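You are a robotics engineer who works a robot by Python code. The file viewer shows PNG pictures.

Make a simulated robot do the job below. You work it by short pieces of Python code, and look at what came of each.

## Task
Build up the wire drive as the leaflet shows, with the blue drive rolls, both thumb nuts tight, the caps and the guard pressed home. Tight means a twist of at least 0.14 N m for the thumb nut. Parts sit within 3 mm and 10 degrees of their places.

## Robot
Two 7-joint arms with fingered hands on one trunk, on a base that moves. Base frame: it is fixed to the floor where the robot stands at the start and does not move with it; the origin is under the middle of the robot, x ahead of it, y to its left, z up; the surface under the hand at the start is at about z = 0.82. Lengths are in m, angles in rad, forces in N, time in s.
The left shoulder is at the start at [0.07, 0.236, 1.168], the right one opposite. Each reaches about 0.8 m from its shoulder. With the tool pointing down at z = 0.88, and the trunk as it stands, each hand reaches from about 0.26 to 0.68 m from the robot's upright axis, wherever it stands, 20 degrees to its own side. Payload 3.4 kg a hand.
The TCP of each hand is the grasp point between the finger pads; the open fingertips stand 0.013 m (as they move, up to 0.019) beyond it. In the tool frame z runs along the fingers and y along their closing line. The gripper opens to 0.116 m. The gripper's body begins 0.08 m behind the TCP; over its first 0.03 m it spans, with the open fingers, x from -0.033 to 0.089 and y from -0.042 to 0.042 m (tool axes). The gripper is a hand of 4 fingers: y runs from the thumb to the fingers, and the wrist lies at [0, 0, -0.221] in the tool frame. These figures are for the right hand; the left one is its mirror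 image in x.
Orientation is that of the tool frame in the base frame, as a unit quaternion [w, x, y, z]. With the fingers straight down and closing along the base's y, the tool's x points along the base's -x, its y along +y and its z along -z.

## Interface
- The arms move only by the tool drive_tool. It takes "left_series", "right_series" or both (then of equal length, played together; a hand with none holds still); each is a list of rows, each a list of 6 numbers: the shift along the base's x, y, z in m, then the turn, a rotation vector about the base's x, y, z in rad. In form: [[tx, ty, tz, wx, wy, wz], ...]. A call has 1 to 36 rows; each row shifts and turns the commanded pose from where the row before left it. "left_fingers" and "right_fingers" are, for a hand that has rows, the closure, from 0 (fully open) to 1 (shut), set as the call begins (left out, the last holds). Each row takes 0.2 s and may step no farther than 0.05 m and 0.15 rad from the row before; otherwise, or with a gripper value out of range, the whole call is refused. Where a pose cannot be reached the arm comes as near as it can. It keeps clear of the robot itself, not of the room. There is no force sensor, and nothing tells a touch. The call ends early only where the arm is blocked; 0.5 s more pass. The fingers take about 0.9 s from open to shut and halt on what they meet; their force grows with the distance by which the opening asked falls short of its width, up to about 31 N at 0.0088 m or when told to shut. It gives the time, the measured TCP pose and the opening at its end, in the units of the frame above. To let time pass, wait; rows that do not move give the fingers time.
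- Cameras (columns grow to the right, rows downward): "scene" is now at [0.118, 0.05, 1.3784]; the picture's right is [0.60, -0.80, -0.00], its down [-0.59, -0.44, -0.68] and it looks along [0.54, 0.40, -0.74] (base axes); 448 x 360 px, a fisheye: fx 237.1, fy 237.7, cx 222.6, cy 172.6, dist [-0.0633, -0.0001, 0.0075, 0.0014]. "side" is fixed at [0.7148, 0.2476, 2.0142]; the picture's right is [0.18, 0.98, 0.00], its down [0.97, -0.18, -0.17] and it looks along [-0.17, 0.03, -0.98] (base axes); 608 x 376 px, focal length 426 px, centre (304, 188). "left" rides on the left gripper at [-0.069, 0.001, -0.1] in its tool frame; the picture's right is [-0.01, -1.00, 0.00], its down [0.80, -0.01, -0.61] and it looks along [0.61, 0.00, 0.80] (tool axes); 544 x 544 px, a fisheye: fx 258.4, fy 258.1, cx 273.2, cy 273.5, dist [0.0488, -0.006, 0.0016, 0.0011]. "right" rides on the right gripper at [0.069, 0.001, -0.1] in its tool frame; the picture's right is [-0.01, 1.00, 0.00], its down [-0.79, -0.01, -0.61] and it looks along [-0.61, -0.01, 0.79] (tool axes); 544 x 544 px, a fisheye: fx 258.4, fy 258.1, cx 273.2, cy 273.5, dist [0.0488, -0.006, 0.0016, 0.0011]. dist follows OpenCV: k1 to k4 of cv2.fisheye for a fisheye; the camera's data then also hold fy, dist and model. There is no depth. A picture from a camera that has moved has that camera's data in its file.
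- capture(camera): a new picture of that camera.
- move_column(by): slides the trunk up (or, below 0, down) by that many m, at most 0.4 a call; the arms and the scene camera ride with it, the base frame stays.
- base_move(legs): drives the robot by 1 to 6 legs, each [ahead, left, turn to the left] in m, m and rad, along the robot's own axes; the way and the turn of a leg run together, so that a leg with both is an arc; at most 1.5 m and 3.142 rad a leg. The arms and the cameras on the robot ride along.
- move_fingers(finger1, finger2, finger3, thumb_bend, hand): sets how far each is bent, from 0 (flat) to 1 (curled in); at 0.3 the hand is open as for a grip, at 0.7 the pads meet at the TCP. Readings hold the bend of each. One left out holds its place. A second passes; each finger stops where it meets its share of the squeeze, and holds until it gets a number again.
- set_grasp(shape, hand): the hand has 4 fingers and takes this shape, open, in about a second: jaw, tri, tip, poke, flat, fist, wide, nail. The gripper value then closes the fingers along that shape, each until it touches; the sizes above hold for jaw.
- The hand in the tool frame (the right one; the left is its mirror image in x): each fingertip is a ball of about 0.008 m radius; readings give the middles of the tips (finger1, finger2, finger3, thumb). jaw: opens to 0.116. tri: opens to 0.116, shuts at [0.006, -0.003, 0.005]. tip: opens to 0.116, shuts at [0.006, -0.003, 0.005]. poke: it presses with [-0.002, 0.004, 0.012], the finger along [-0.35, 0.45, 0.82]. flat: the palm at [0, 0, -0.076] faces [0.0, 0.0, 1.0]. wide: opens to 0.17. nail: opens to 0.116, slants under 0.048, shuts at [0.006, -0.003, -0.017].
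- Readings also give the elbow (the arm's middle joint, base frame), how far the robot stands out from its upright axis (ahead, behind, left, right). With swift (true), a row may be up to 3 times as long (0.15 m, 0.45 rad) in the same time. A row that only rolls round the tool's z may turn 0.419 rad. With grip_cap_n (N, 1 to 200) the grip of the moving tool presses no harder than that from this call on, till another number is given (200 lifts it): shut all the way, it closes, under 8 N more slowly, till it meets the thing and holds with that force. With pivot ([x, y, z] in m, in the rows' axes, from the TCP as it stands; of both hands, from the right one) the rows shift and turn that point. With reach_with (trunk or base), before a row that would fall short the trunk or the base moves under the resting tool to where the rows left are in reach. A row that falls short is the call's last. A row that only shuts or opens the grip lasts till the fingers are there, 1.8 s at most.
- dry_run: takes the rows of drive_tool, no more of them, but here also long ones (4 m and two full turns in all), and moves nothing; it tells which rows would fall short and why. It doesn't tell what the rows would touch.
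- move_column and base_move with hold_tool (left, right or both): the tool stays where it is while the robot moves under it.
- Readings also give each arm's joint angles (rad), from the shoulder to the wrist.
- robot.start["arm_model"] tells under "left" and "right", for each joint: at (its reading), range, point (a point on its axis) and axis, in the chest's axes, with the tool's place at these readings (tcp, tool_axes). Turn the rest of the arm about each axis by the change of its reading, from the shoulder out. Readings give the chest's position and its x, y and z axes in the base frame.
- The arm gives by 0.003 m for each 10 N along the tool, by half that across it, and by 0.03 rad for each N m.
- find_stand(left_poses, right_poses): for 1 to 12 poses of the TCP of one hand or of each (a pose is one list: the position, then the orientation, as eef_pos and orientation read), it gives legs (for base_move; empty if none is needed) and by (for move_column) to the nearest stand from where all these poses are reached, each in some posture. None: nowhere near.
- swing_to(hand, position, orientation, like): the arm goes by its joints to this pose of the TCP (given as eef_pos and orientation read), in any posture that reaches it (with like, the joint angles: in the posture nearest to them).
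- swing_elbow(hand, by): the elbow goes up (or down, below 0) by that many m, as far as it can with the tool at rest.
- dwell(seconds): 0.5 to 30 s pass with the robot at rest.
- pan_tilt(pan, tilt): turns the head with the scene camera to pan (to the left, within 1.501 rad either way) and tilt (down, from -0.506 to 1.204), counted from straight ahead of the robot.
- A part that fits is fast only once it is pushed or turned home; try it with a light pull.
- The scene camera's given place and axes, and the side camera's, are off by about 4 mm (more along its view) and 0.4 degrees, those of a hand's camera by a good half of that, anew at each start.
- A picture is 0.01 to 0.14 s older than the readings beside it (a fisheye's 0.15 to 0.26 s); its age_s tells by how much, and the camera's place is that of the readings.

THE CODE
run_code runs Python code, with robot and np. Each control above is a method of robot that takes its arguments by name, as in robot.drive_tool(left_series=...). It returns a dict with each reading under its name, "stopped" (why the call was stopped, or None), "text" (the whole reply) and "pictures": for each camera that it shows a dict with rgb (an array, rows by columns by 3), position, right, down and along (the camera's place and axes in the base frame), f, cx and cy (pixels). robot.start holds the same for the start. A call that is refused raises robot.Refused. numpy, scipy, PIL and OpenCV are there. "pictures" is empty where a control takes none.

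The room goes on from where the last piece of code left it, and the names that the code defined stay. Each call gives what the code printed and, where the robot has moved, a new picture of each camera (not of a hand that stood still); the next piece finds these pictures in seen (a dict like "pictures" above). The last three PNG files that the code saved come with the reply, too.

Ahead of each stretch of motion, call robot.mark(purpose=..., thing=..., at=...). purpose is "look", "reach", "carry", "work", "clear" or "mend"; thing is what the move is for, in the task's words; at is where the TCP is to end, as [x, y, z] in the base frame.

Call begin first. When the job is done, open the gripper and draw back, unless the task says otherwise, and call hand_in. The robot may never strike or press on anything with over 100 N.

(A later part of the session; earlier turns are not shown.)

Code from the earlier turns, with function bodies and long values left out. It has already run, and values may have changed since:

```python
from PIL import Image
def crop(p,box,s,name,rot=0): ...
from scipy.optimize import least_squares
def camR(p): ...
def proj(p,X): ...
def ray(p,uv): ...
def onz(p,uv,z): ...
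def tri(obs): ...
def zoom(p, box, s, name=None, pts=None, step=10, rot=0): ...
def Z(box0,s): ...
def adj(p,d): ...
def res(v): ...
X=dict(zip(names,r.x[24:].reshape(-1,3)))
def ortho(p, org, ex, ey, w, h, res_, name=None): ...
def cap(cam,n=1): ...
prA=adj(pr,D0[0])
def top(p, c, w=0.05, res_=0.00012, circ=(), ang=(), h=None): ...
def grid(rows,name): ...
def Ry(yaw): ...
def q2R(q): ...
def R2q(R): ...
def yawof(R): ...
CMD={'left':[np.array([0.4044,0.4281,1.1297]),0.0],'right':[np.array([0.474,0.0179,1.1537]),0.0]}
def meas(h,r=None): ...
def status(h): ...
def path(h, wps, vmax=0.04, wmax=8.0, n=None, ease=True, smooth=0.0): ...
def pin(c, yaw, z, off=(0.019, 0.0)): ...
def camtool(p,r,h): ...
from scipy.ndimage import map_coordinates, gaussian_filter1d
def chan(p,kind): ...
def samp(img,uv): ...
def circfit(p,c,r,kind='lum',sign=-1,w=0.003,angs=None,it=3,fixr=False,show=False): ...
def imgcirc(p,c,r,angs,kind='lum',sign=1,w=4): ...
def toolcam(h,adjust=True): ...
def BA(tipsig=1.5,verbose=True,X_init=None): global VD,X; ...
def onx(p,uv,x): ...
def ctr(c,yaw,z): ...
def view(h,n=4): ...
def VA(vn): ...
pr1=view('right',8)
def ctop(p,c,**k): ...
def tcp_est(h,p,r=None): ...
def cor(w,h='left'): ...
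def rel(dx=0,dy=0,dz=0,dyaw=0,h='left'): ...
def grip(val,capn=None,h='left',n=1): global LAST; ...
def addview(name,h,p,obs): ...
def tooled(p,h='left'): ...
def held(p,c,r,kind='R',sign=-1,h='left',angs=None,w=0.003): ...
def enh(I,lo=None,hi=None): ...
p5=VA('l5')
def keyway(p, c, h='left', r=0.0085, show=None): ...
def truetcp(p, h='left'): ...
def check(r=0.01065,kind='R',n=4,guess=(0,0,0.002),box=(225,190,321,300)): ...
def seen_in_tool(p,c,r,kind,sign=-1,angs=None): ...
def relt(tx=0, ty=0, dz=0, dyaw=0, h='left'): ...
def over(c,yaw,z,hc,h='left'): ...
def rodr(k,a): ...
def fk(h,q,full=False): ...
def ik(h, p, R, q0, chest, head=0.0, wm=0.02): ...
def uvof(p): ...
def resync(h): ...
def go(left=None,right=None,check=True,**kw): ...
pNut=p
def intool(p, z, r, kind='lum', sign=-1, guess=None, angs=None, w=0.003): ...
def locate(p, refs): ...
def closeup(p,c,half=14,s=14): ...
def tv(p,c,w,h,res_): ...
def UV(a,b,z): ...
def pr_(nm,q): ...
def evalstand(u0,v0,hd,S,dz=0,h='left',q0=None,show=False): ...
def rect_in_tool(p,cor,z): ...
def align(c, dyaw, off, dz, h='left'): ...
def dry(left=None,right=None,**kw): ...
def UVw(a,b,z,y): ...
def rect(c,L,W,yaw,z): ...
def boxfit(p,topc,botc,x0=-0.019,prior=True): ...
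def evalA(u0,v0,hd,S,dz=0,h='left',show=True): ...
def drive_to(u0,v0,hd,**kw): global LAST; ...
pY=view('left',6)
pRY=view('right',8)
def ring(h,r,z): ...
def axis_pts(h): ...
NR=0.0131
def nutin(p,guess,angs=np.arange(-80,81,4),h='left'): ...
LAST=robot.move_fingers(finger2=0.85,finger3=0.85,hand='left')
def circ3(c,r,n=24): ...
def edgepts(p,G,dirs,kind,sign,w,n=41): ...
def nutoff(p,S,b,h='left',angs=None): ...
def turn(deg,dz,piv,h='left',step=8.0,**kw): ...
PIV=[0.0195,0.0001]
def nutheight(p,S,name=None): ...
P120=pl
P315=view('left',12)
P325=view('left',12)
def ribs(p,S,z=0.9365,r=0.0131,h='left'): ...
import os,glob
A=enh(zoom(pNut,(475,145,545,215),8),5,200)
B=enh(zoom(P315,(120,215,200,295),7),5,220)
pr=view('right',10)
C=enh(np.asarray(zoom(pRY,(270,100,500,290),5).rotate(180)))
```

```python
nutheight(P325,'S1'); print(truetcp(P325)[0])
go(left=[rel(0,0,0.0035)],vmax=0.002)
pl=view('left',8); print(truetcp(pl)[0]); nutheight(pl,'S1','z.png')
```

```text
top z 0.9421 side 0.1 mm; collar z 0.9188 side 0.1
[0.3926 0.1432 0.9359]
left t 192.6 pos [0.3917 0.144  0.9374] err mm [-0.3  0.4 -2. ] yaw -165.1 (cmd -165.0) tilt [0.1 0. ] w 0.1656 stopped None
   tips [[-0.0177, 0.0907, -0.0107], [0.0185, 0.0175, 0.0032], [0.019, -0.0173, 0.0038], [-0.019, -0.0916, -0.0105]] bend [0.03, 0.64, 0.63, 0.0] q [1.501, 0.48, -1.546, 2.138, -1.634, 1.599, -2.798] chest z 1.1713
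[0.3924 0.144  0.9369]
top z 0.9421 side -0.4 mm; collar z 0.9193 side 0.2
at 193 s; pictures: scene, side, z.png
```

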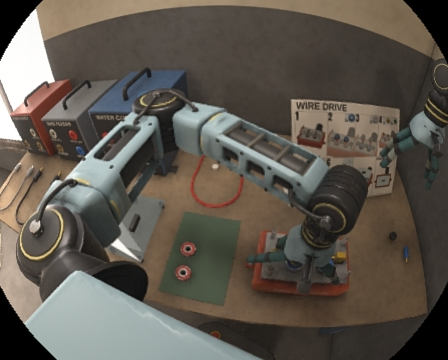

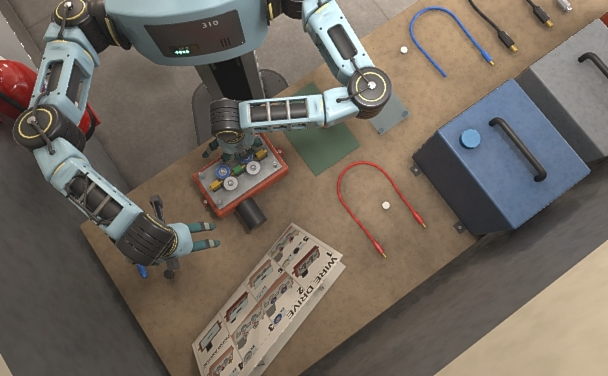

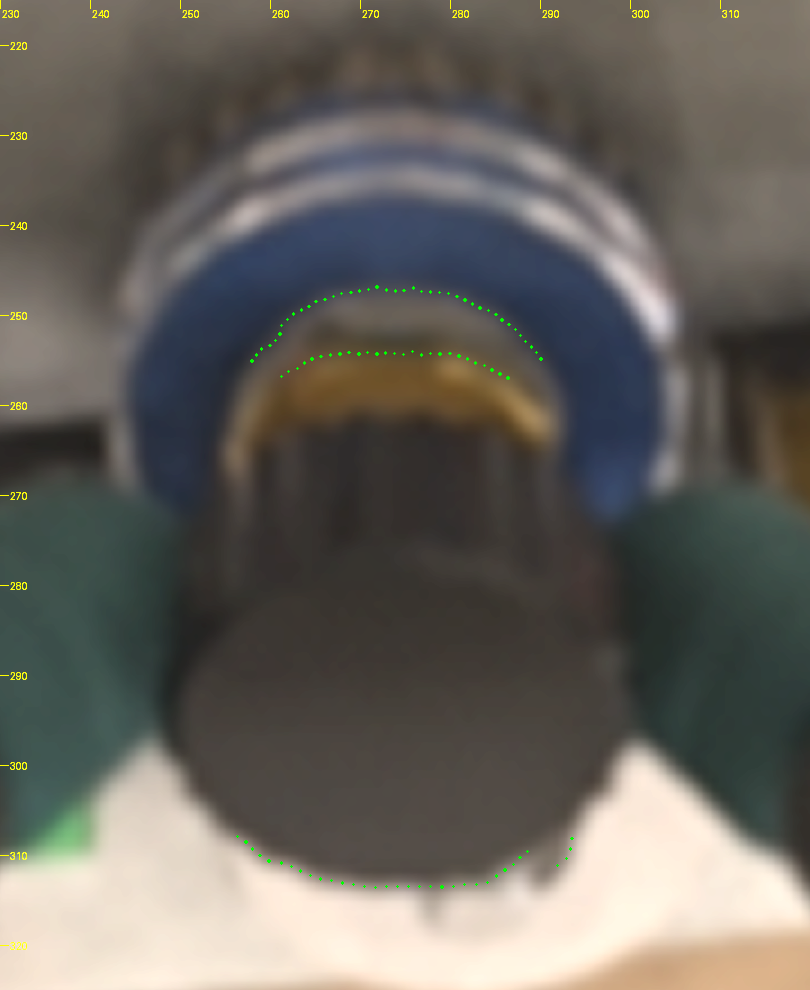

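```python
go(left=[rel(0,0,0.0025)],vmax=0.0015)
pl=view('left',8); print(truetcp(pl)[0]); nutheight(pl,'S1','z.png')
```

```text
left t 193.6 pos [0.3931 0.1432 0.9388] err mm [ 1.1 -0.4 -3.1] yaw -164.9 (cmd -165.0) tilt [0. 0.] w 0.1656 stopped None
   tips [[-0.0177, 0.0907, -0.0107], [0.0185, 0.0175, 0.0032], [0.019, -0.0173, 0.0038], [-0.019, -0.0916, -0.0105]] bend [0.03, 0.64, 0.63, 0.0] q [1.503, 0.482, -1.543, 2.14, -1.628, 1.6, -2.798] chest z 1.1699
[0.3934 0.1434 0.9376]
top z 0.9420 side -0.0 mm; collar z 0.9192 side -0.1
at 194 s; pictures: scene, side, z.png
```

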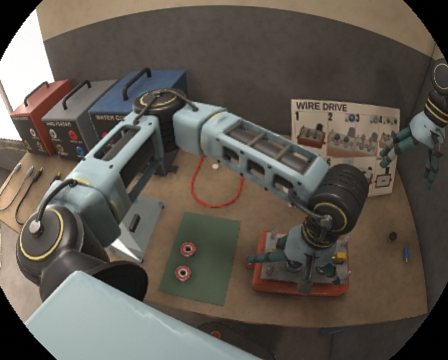

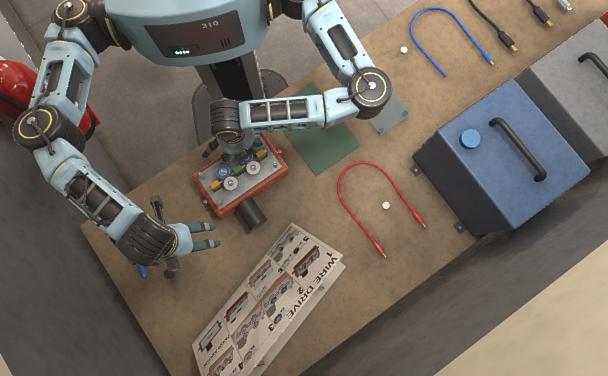

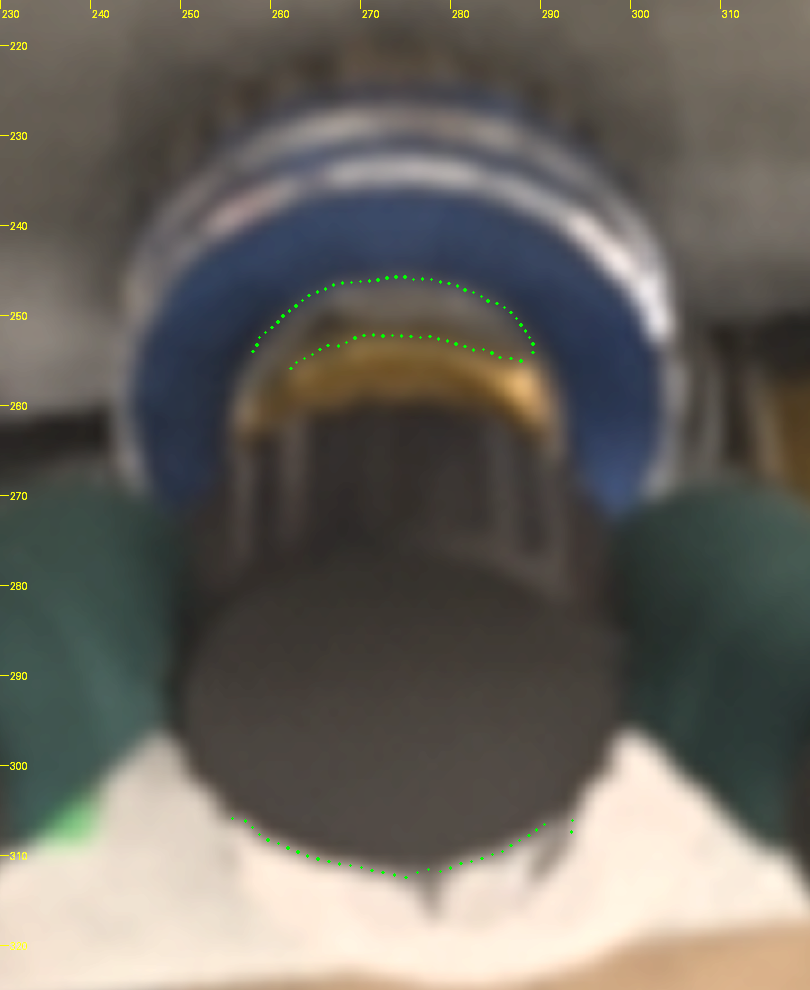

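```python
AX1=np.array([0.4111,0.1487,0])
def rewind(AX,yaw1,z1,piv,h='left',zup=0.961):
    global LAST
    p,y=CMD[h]; w=over(AX,yaw1,z1,piv); d=np.array(w[:3])-p; up=zup-p[2]; dn=z1-zup
    n=int(np.ceil(abs(yaw1-y)/23.5))+1; ws=np.ones(n); ws[0]=ws[-1]=0.5; ws*=np.radians(yaw1-y)/ws.sum()
    rows=[[0,0,up*0.4,0,0,0],[d[0]*0.3,d[1]*0.3,up*0.6,0,0,0]]+[[0,0,0,0,0,a] for a in ws]+[[d[0]*0.7,d[1]*0.7,0,0,0,0],[0,0,dn*0.45,0,0,0],[0,0,dn*0.4,0,0,0],[0,0,dn*0.15,0,0,0]]
    rows=[[float(x) for x in r] for r in rows]
    t=robot.dry_run(**{h+'_series':rows})['text'].split('\n')[0]; print(len(rows),t)
    if 'every row' not in t: raise RuntimeError
    LAST=robot.drive_tool(**{h+'_series':rows}); CMD[h]=[np.array(w[:3]),yaw1]; status(h)
LAST=robot.move_fingers(finger2=0.53,finger3=0.53,hand='left'); status('left')
pl=view('left',8); print(truetcp(pl)[0]); nutheight(pl,'S1','z.png')
```

```text
left t 194.7 pos [0.3923 0.1429 0.9422] err mm [ 0.3 -0.7  0.3] yaw -165.1 (cmd -165.0) tilt [0.2 0. ] w 0.1656 stopped None
   tips [[-0.0177, 0.0907, -0.0107], [0.0189, 0.0332, 0.0044], [0.0192, -0.0329, 0.004], [-0.019, -0.0916, -0.0105]] bend [0.03, 0.53, 0.53, 0.0] q [1.508, 0.48, -1.538, 2.142, -1.623, 1.606, -2.796] chest z 1.1703
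[0.3919 0.1433 0.9412]
top z 0.9421 side -0.3 mm; collar z 0.9199 side 0.7
at 195 s; pictures: scene, left, side, z.png
```

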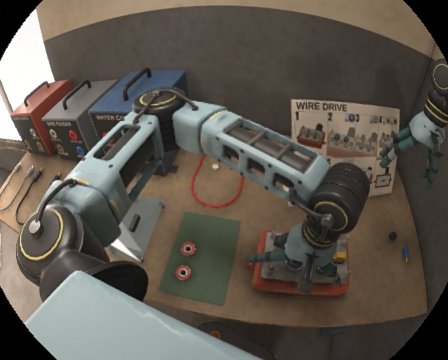

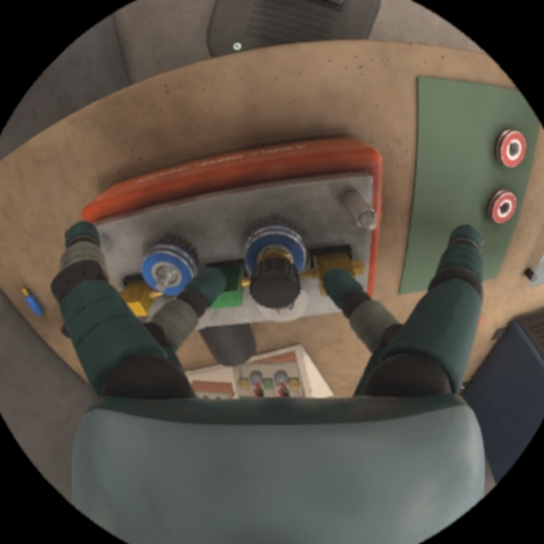

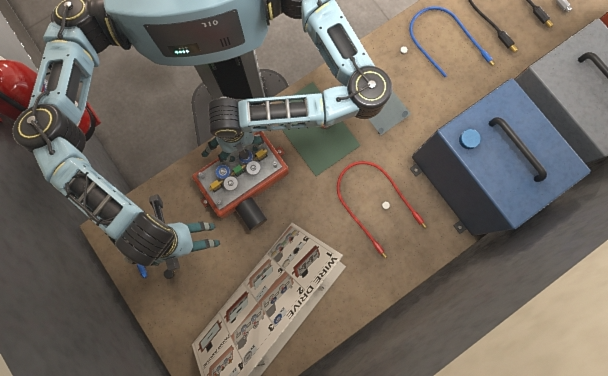

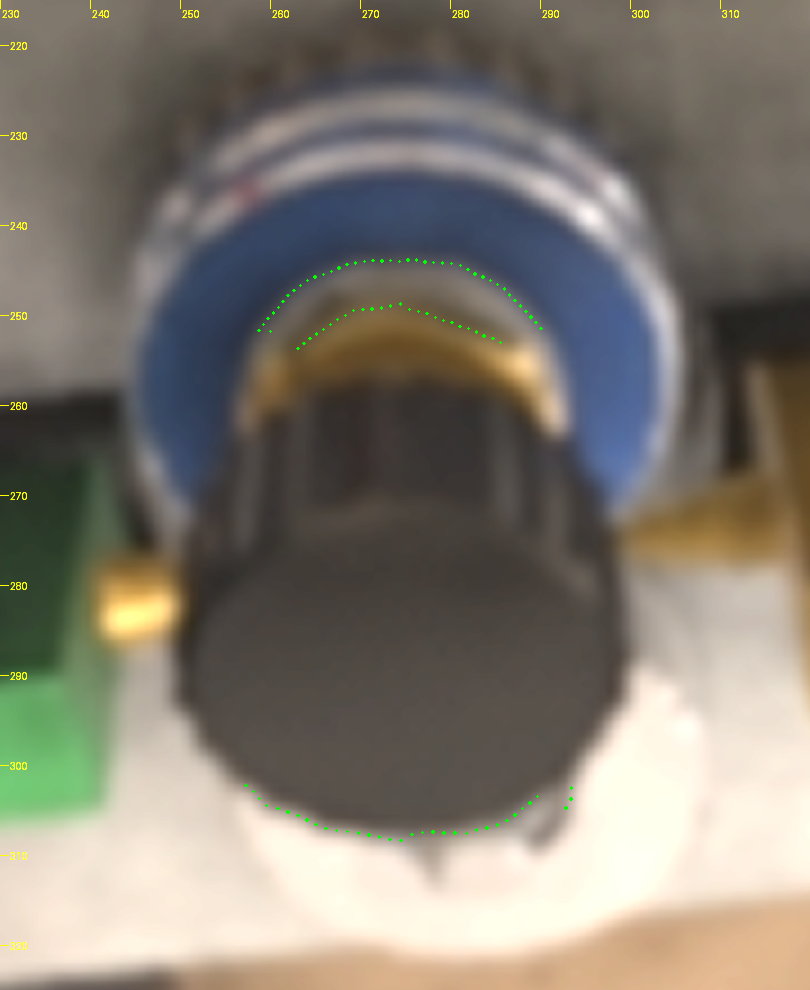

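```python
rewind(AX1,160,0.9385,PIV)
pl=view('left',8); T,R=truetcp(pl); print(T); zt=nutheight(pl,'S1','z.png'); nutoff(pl,'S1',[0.0192,0,0.019],angs=np.arange(-60,61,3))
```

```text
21 every row is in reach
left t 199.2 pos [0.3927 0.1559 0.9386] err mm [-0.1  0.4  0.1] yaw 159.6 (cmd 160.0) tilt [0.2 0.1] w 0.1656 stopped None
   tips [[-0.0177, 0.0907, -0.0107], [0.0191, 0.0328, 0.0052], [0.0192, -0.0329, 0.004], [-0.019, -0.0916, -0.0105]] bend [0.03, 0.53, 0.53, 0.0] q [1.527, 0.527, -1.567, 2.166, -1.62, 1.578, 2.852] chest z 1.1729
[0.3936 0.1548 0.9396]
top z 0.9420 side -0.2 mm; collar z 0.9188 side -0.8
hub r 0.01054 e 0.08 bottom z 0.9206 off world mm [ 0.0391 -0.1585] tool [0.0915 0.1352]
at 199 s; pictures: scene, left, side, z.png
```

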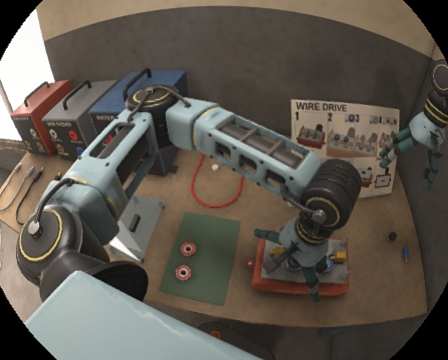

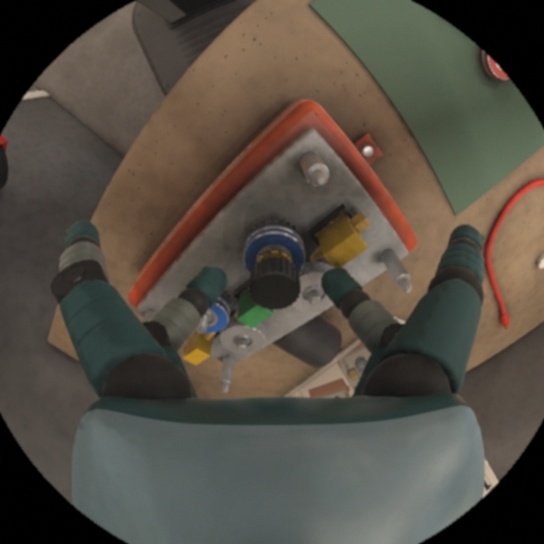

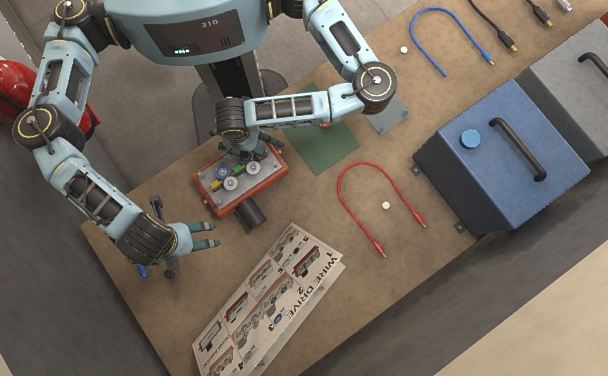

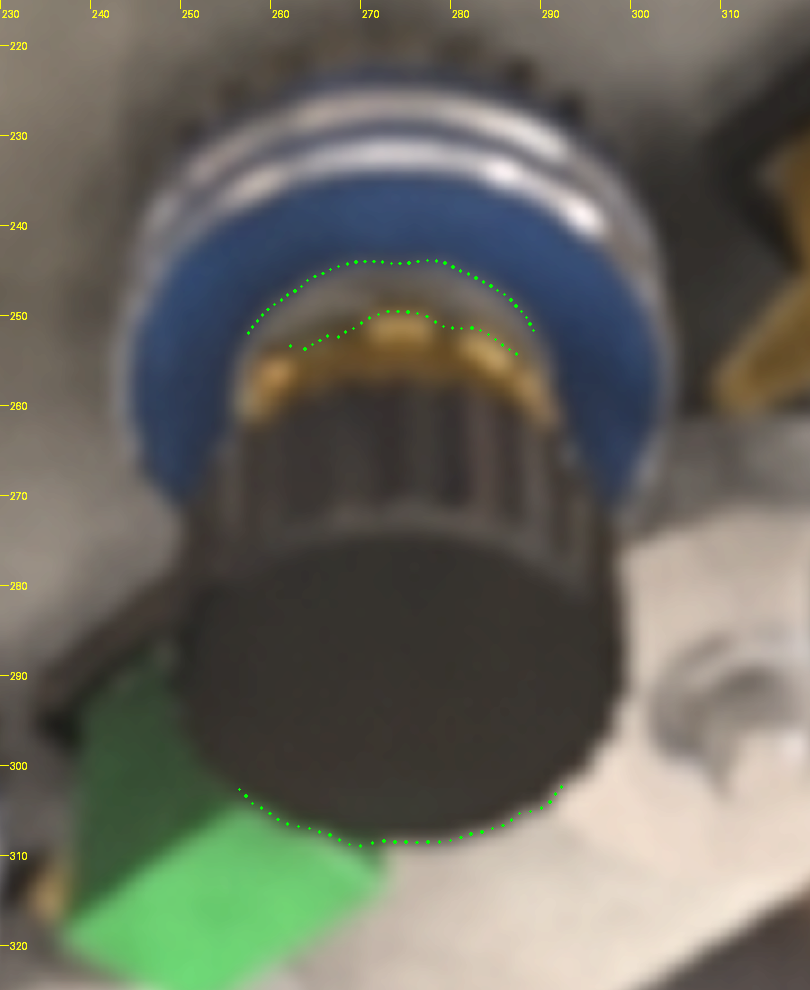

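```python
def ribphase(p,h='left',name=None,guess=(0.0195,0,-0.003)):
    # ribs of the knob, in the tool's frame
    tp=tooled(p,h); s=1 if h=='left' else -1
    base=0 if h=='left' else 180
    c,r,e=circfit(tp,[s*abs(guess[0]) if guess[0]>0 else s*guess[0],guess[1],guess[2]],0.01267,'R',1,angs=base+np.arange(-50,51,3),fixr=True,w=0.005)
    a=np.radians(base+180+np.arange(-60,60.1,0.25)); zs=np.linspace(c[2]+0.016,c[2]-0.002,72)
    G=np.stack([c[0]+NR*np.cos(a)[None,:]+0*zs[:,None],c[1]+NR*np.sin(a)[None,:]+0*zs[:,None],zs[:,None]+0*a[None,:]],-1)
    U=samp(chan(p,'lum'),proj(tp,G)); prof=np.log(U[30:55].mean(0)); prof-=gaussian_filter1d(prof,40)
    ph=[]
    w=np.hanning(len(a))
    F={n:np.sum(w*prof*np.exp(-1j*n*a)) for n in range(14,32)}
    nb=max(F,key=lambda n:abs(F[n]))
    print('top centre',c.round(4),'best n',nb,'phase(24) deg %.1f amp %.2f'%((np.degrees(np.angle(F[24]))/24)%15,abs(F[24])),'phase(22) %.1f amp %.2f'%((np.degrees(np.angle(F[22]))/22)%(360/22),abs(F[22])))
    lo,hi=np.percentile(U[30:55],[1,99])
    return np.repeat(np.repeat(enh(U,lo-4,hi+15),2,0),2,1)
Us=[ribphase(P120),ribphase(P315),ribphase(P325)]
LAST=robot.move_fingers(finger2=0.85,finger3=0.85,hand='left'); status('left')
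Q0=view('left',10); Us.append(ribphase(Q0))
turn(-107,-0.0008,PIV)
Q1=view('left',10); Us.append(ribphase(Q1)); nutheight(Q1,'S1','z.png')
Image.fromarray(np.vstack(Us)).save('u.png')
```

```text
top centre [ 0.0497  0.0008 -0.003 ] best n 14 phase(24) deg 11.2 amp 0.40 phase(22) 9.5 amp 0.41
top centre [ 0.0467  0.0077 -0.003 ] best n 14 phase(24) deg 1.0 amp 1.32 phase(22) 16.0 amp 1.63
top centre [ 0.0474  0.0043 -0.003 ] best n 14 phase(24) deg 8.9 amp 0.67 phase(22) 6.6 amp 0.73
left t 200.3 pos [0.3925 0.156  0.9381] err mm [-0.3  0.5 -0.4] yaw 159.6 (cmd 160.0) tilt [0.2 0.1] w 0.1656 stopped None
   tips [[-0.0177, 0.0907, -0.0107], [0.0187, 0.018, 0.0035], [0.0185, -0.0193, 0.0031], [-0.019, -0.0916, -0.0105]] bend [0.03, 0.64, 0.63, 0.0] q [1.525, 0.527, -1.569, 2.166, -1.621, 1.578, 2.852] chest z 1.1729
top centre [ 0.0205 -0.0001 -0.003 ] best n 24 phase(24) deg 10.0 amp 7.52 phase(22) 11.9 amp 6.69
axis [0.4111 0.1487 0.9385]
left t 204.0 pos [0.4226 0.164  0.9375] err mm [-0.3 -0.2 -0.2] yaw 52.9 (cmd 53.0) tilt [-0.3 -0.2] w 0.1656 stopped None
   tips [[-0.0177, 0.0907, -0.0107], [0.0187, 0.018, 0.0035], [0.0186, -0.0177, 0.002], [-0.019, -0.0916, -0.0105]] bend [0.03, 0.64, 0.64, 0.0] q [1.546, 0.553, -1.59, 2.079, -1.604, 1.55, 0.874] chest z 1.1728
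top centre [ 0.0211  0.0001 -0.003 ] best n 21 phase(24) deg 6.2 amp 2.41 phase(22) 4.8 amp 4.69
top z 0.9419 side -0.3 mm; collar z 0.9225 side 0.1
at 204 s; pictures: scene, left, side, z.png, u.png
```

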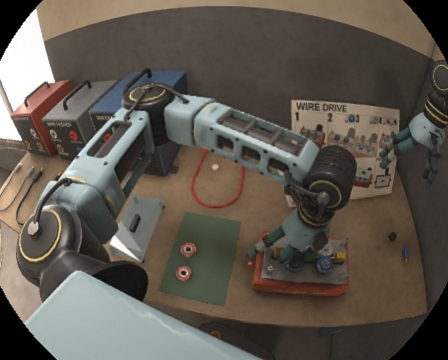

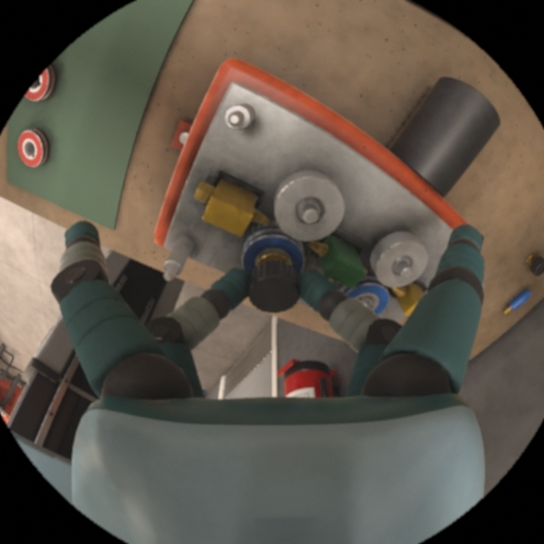

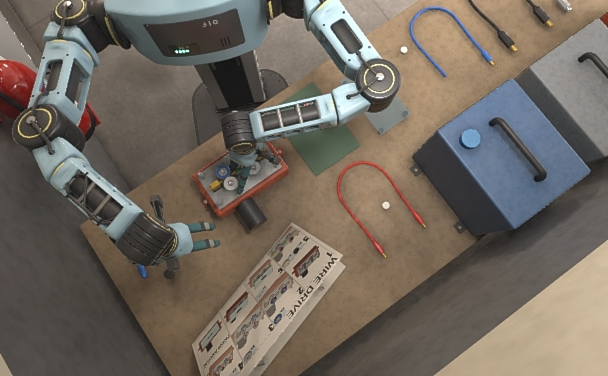

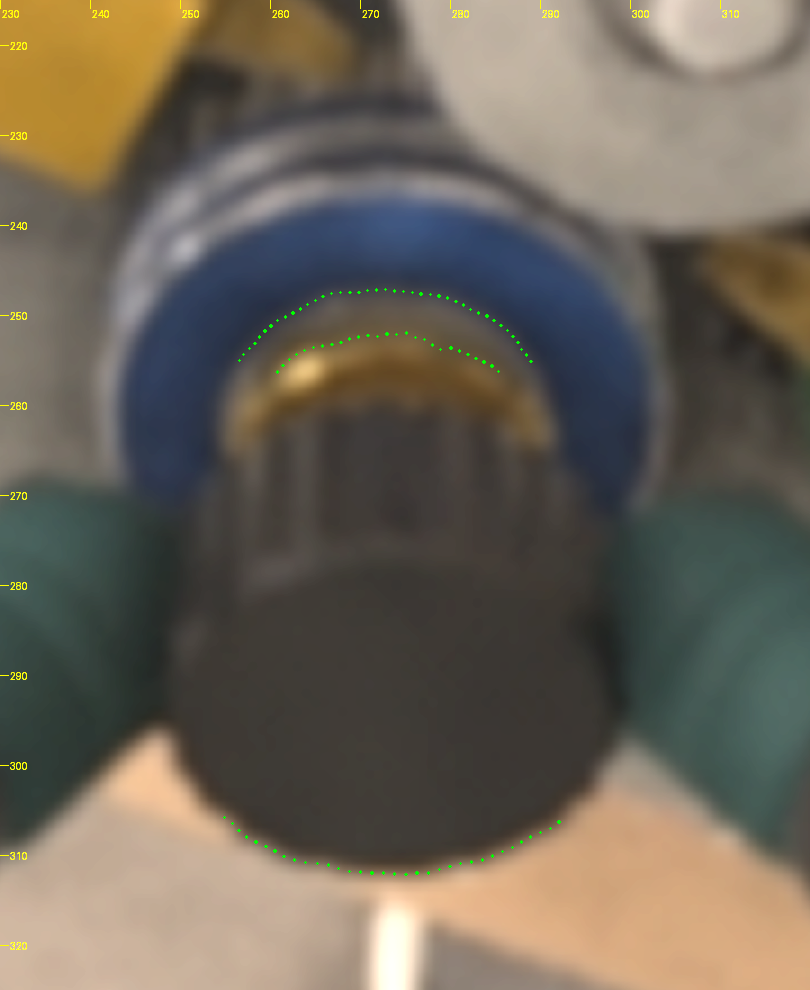

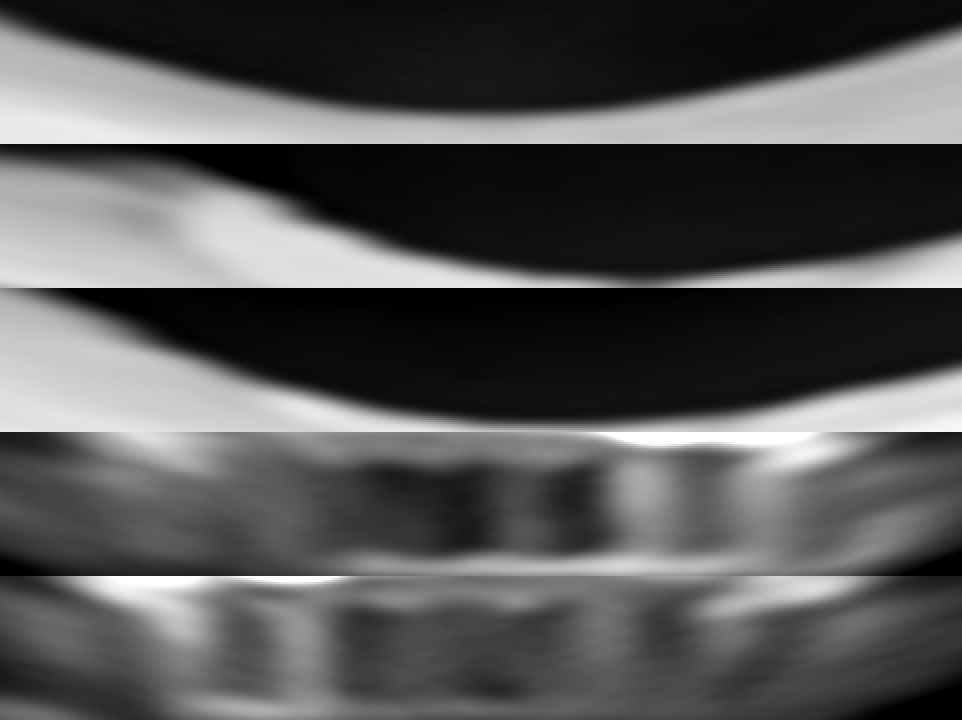

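```python
def nutfit(p,S,h='left'):
    az=np.degrees(np.arctan2(*(np.asarray(p['position'])-X[S])[[1,0]]))
    ch,_,_=circfit(p,np.r_[X[S][:2],0.9137],0.01067,'R',-1,angs=az+np.arange(-60,61,3))
    ch,_,e1=circfit(p,ch,0.01072,'R',-1,angs=az+np.arange(-60,61,3),fixr=True,w=0.0015)
    a=np.radians(az+180+np.arange(-45,46,3)); dirs=np.stack([np.cos(a),np.sin(a),0*a],1)
    z=0.941
    for w in (0.005,0.002):
        E=edgepts(p,np.r_[ch[:2],z]+0.01267*dirs,dirs,'lum',1,w,81)
        f=least_squares(lambda q:(np.linalg.norm((onz(p,E,q[0]*1e-3)-ch)[:,:2],axis=1)-0.01267)*1e3,[z*1e3],loss='cauchy',f_scale=0.2); z=f.x[0]*1e-3
    return ch,z,az
def ribs2(p,S):
    ch,z,az=nutfit(p,S); T,R=truetcp(p,HN); yw=yawof(R)+(0 if HN=='left' else 180)
    a=np.radians(yw+np.arange(-45,45.1,0.25)); zs=np.linspace(z-0.016,z+0.002,72)
    G=np.stack([ch[0]+NR*np.cos(a)[None,:]+0*zs[:,None],ch[1]+NR*np.sin(a)[None,:]+0*zs[:,None],zs[:,None]+0*a[None,:]],-1)
    U=samp(chan(p,'R'),proj(p,G)); lo,hi=np.percentile(U[30:55],[1,99])
    print('yaw %.1f top z %.4f, in tool'%(yawof(R),z),R.inv().apply(np.r_[ch[:2],z]-T).round(4))
    return np.repeat(np.repeat(enh(U,lo-4,hi+25),2,0),3,1)
HN='left'
Image.fromarray(np.vstack([ribs2(p,'S1') for p in (P120,P315,P325,Q0,Q1)])).save('u.png')
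```

```text
yaw 40.2 top z 0.9430, in tool [ 0.0199  0.0005 -0.0055]
yaw -154.9 top z 0.9423, in tool [ 0.0194 -0.0003 -0.0066]
yaw -165.0 top z 0.9425, in tool [ 0.0198 -0.0003 -0.0066]
yaw 159.8 top z 0.9427, in tool [ 0.0199 -0.0001 -0.0036]
yaw 52.9 top z 0.9413, in tool [ 0.0194  0.0004 -0.0047]
at 204 s; pictures: u.png
```

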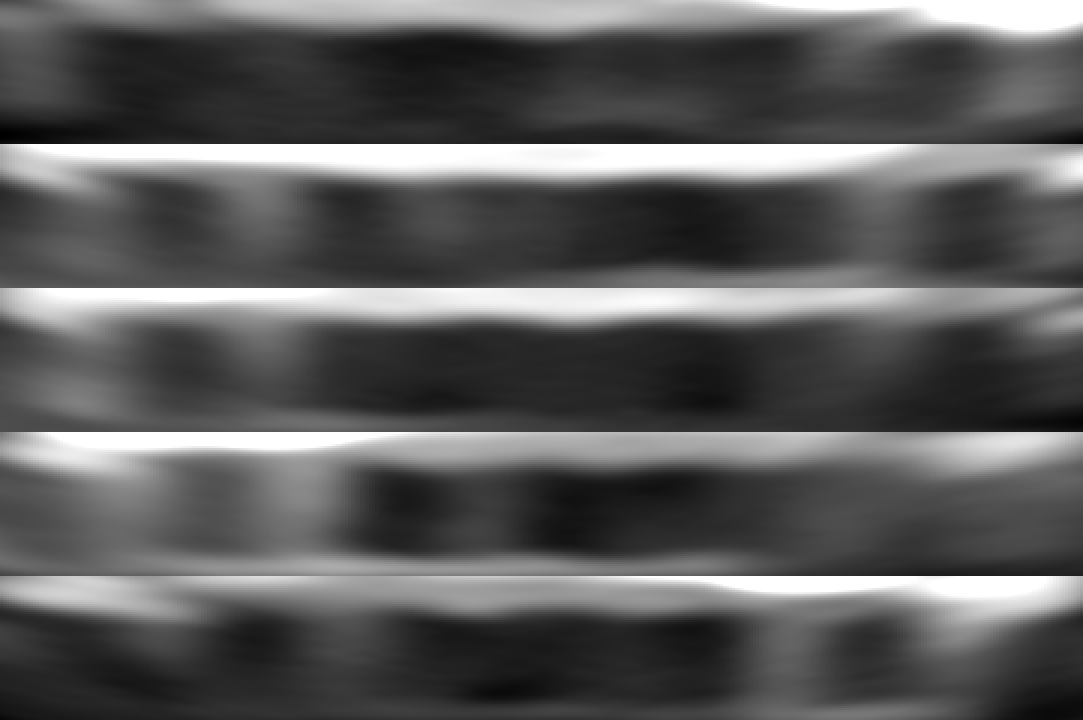

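```python
turn(-7.5,0,PIV,step=4)
Q2=view('left',12)
Image.fromarray(np.vstack([ribs2(p,'S1') for p in (Q1,Q2)])).save('u.png')
grid([[enh(zoom(q,(240,245,310,320),9),20,110) for q in (Q1,Q2)]],'z.png')
```

```text
axis [0.4111 0.1487 0.9377]
left t 205.4 pos [0.4245 0.1619 0.9383] err mm [-0.3 -0.6  0.6] yaw 45.3 (cmd 45.5) tilt [-0.  -0.3] w 0.1656 stopped None
   tips [[-0.0177, 0.0907, -0.0107], [0.0187, 0.018, 0.0035], [0.0186, -0.0177, 0.002], [-0.019, -0.0916, -0.0105]] bend [0.03, 0.64, 0.64, 0.0] q [1.546, 0.548, -1.59, 2.072, -1.607, 1.548, 0.738] chest z 1.1728
yaw 52.9 top z 0.9413, in tool [ 0.0194  0.0004 -0.0047]
yaw 45.2 top z 0.9418, in tool [ 0.0207  0.0004 -0.0037]
at 205 s; pictures: scene, left, side, u.png, z.png
```

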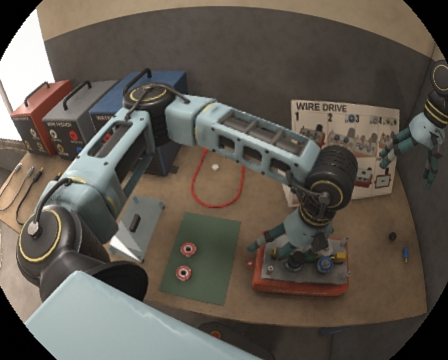

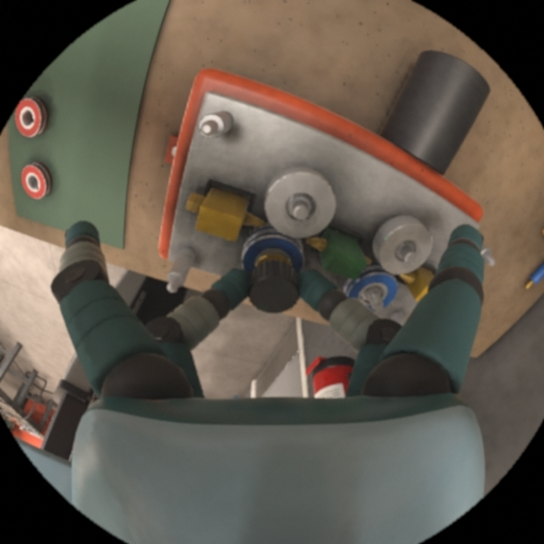

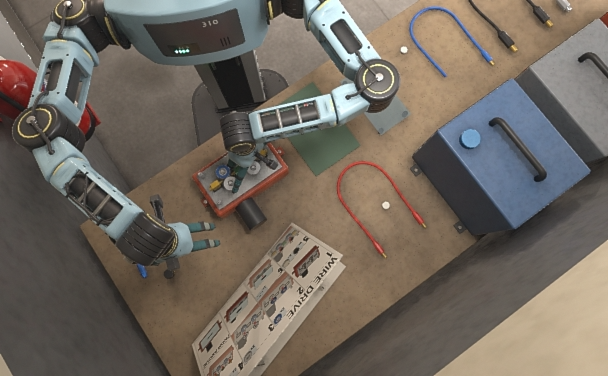

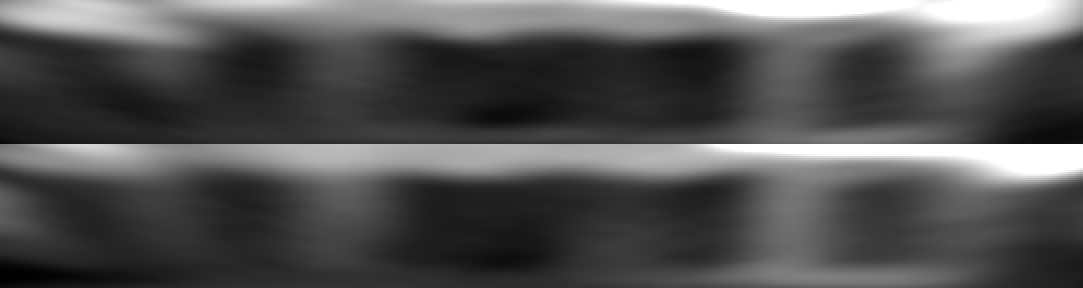

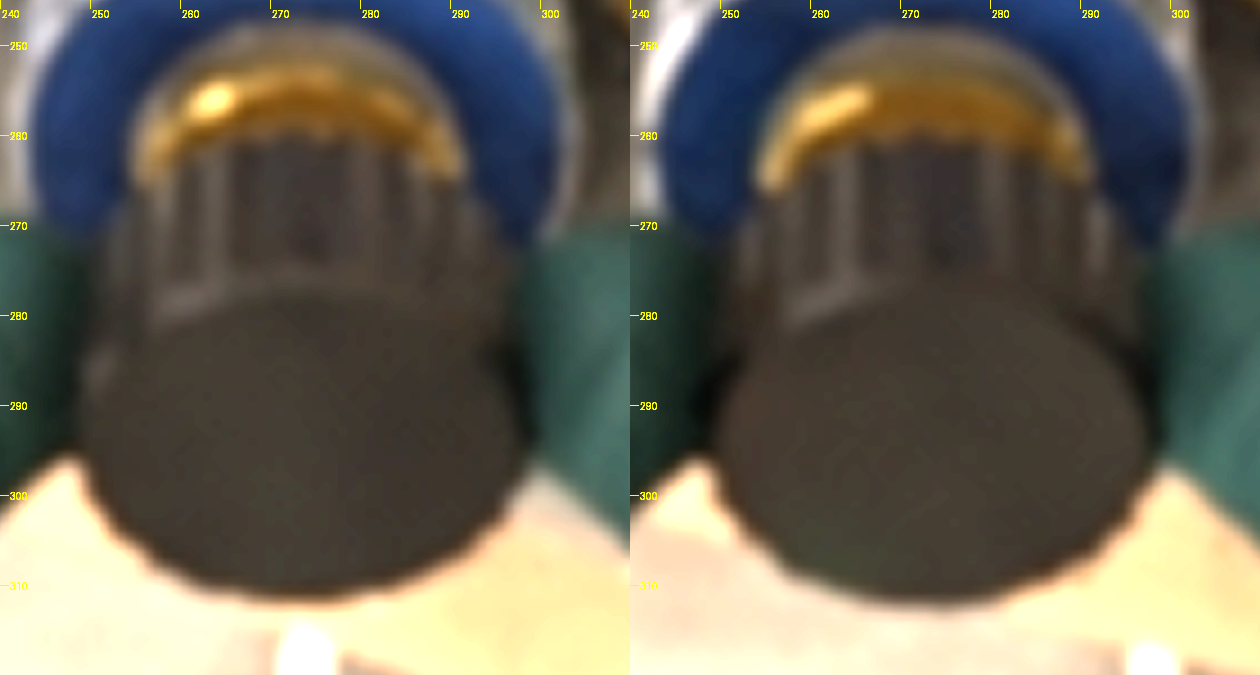

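```python
def probe(S,h='left',piv=None):
    global Qa,Qb,HN
    HN=h
    Qa=view(h,10); turn(-7.5,0,piv or PIV,h=h,step=4); Qb=view(h,10)
    U=[ribs2(p,S) for p in (Qa,Qb)]
    Z=[enh(zoom(q,(240,245,310,320),7),20,110) for q in (Qa,Qb)]
    grid([[U[0]],[U[1]],Z],'u.png')
turn(-205,-0.0013,PIV)
probe('S1')
```

```text
axis [0.4111 0.1487 0.9377]
left t 211.6 pos [0.3929 0.1425 0.9384] err mm [0.1 0.5 2. ] yaw -160.0 (cmd -159.5) tilt [0.2 0.3] w 0.1656 stopped None
   tips [[-0.0177, 0.0907, -0.0107], [0.0191, 0.0179, 0.0022], [0.0193, -0.0197, 0.0015], [-0.019, -0.0916, -0.0105]] bend [0.03, 0.64, 0.63, 0.0] q [1.567, 0.473, -1.604, 2.131, -1.597, 1.546, -2.707] chest z 1.1712
axis [0.4111 0.1487 0.9364]
left t 212.7 pos [0.3909 0.1432 0.9376] err mm [-1.2 -1.2  1.2] yaw -167.0 (cmd -167.0) tilt [0.3 0.3] w 0.1656 stopped None
   tips [[-0.0177, 0.0907, -0.0107], [0.0191, 0.0179, 0.0022], [0.0193, -0.0197, 0.0015], [-0.019, -0.0916, -0.0105]] bend [0.03, 0.64, 0.63, 0.0] q [1.567, 0.476, -1.604, 2.138, -1.599, 1.55, -2.829] chest z 1.1712
yaw -159.7 top z 0.9415, in tool [ 0.0199 -0.0002 -0.0041]
yaw -167.0 top z 0.9411, in tool [ 0.0196 -0.0004 -0.0044]
Traceback (most recent call last):
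  File "code132", line 9, in <module>
    probe('S1')
    ~~~~~^^^^^^
  File "code132", line 7, in probe
    grid([[U[0]],[U[1]],Z],'u.png')
    ~~~~^^^^^^^^^^^^^^^^^^^^^^^^^^^
  File "code8", line 15, in grid
    Image.fromarray(np.vstack([np.pad(r,((0,0),(0,W-r.shape[1]),(0,0))) for r in rs])).save(name)
                               ~~~~~~^^^^^^^^^^^^^^^^^^^^^^^^^^^^^^^^^^
ValueError: operands could not be broadcast together with remapped shapes [original->remapped]: (3,2)  and requested shape (2,2)
at 213 s; pictures: scene, left, side
```

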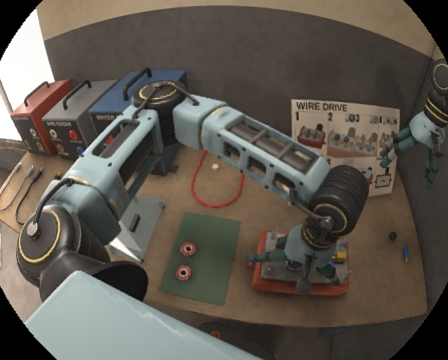

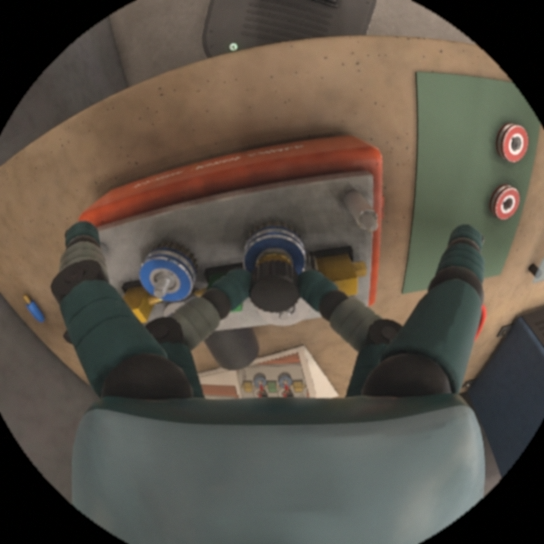

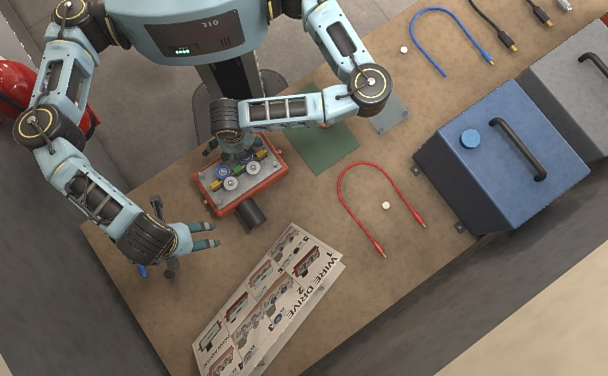

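```python
def showprobe(S):
    U=[np.repeat(ribs2(p,S)[...,None],3,2) for p in (Qa,Qb)]
    Z=[enh(zoom(q,(240,245,310,320),8),20,110) for q in (Qa,Qb)]
    grid([[U[0]],[U[1]],Z],'u.png')
def probe(S,h='left',piv=None):
    global Qa,Qb,HN
    HN=h
    Qa=view(h,10); turn(-7.5,0,piv or PIV,h=h,step=4); Qb=view(h,10); showprobe(S)
showprobe('S1')
```

```text
yaw -159.7 top z 0.9415, in tool [ 0.0199 -0.0002 -0.0041]
yaw -167.0 top z 0.9411, in tool [ 0.0196 -0.0004 -0.0044]
at 213 s; pictures: u.png
```

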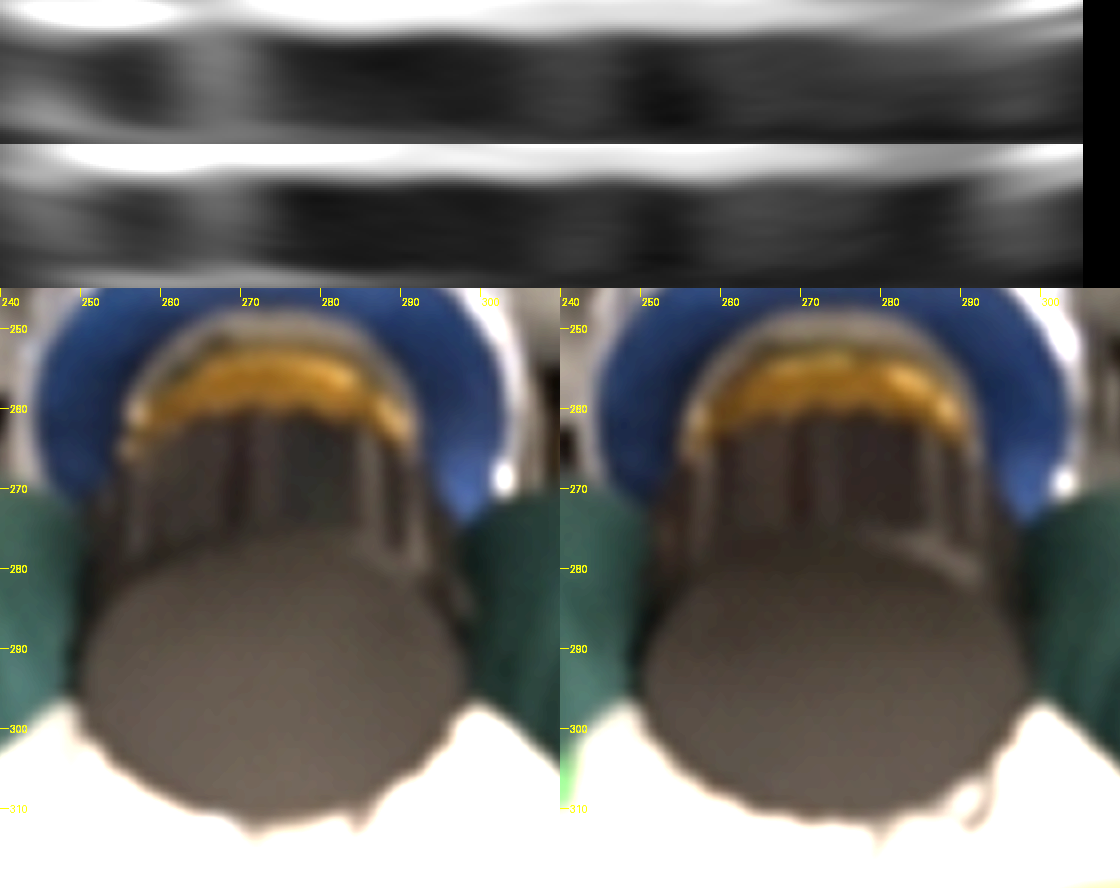

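```python
LAST=robot.move_fingers(finger2=0.54,finger3=0.54,hand='left')
rewind(AX1,160,0.9372,PIV)
q=view('left',8); ribs2(q,'S1')
LAST=robot.move_fingers(finger2=0.85,finger3=0.85,hand='left'); status('left')
turn(-150,-0.0006,PIV)
probe('S1')
```

```text
21 every row is in reach
left t 218.5 pos [0.3927 0.1555 0.9391] err mm [-0.1  0.   1.9] yaw 160.0 (cmd 160.0) tilt [0.4 0.1] w 0.1656 stopped None
   tips [[-0.0177, 0.0907, -0.0107], [0.0196, 0.032, 0.0055], [0.0189, -0.0315, 0.0043], [-0.019, -0.0916, -0.0105]] bend [0.03, 0.54, 0.54, 0.0] q [1.705, 0.513, -1.726, 2.168, -1.532, 1.435, 2.859] chest z 1.1726
yaw 159.8 top z 0.9412, in tool [ 0.0195 -0.0008 -0.0021]
left t 219.4 pos [0.3925 0.1556 0.9389] err mm [-0.3  0.1  1.7] yaw 159.9 (cmd 160.0) tilt [ 0.3 -0.1] w 0.1656 stopped None
   tips [[-0.0177, 0.0907, -0.0107], [0.0188, 0.017, 0.0028], [0.0182, -0.0183, 0.003], [-0.019, -0.0916, -0.0105]] bend [0.03, 0.64, 0.63, 0.0] q [1.705, 0.515, -1.726, 2.169, -1.532, 1.433, 2.859] chest z 1.1726
axis [0.4111 0.1487 0.9372]
left t 224.2 pos [0.4302 0.1531 0.9377] err mm [-0.1  1.1  1.1] yaw 9.8 (cmd 10.0) tilt [-0.6 -0.2] w 0.1656 stopped None
   tips [[-0.0177, 0.0907, -0.0107], [0.0195, 0.0176, 0.0033], [0.0181, -0.0176, 0.0019], [-0.019, -0.0916, -0.0105]] bend [0.03, 0.64, 0.64, 0.0] q [1.674, 0.497, -1.698, 2.019, -1.515, 1.459, 0.108] chest z 1.17
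axis [0.4111 0.1487 0.9366]
left t 225.4 pos [0.4312 0.1492 0.9381] err mm [ 0.6 -0.3  1.5] yaw 2.4 (cmd 2.5) tilt [-0.1 -0.1] w 0.1656 stopped None
   tips [[-0.0177, 0.0907, -0.0107], [0.0195, 0.0176, 0.0033], [0.0181, -0.0176, 0.0019], [-0.019, -0.0916, -0.0105]] bend [0.03, 0.64, 0.64, 0.0] q [1.672, 0.485, -1.695, 2.016, -1.522, 1.463, -0.01] chest z 1.17
yaw 9.8 top z 0.9398, in tool [ 0.0208  0.0001 -0.0017]
yaw 2.4 top z 0.9407, in tool [ 0.0216  0.0002 -0.0007]
at 225 s; pictures: scene, left, side, u.png
```

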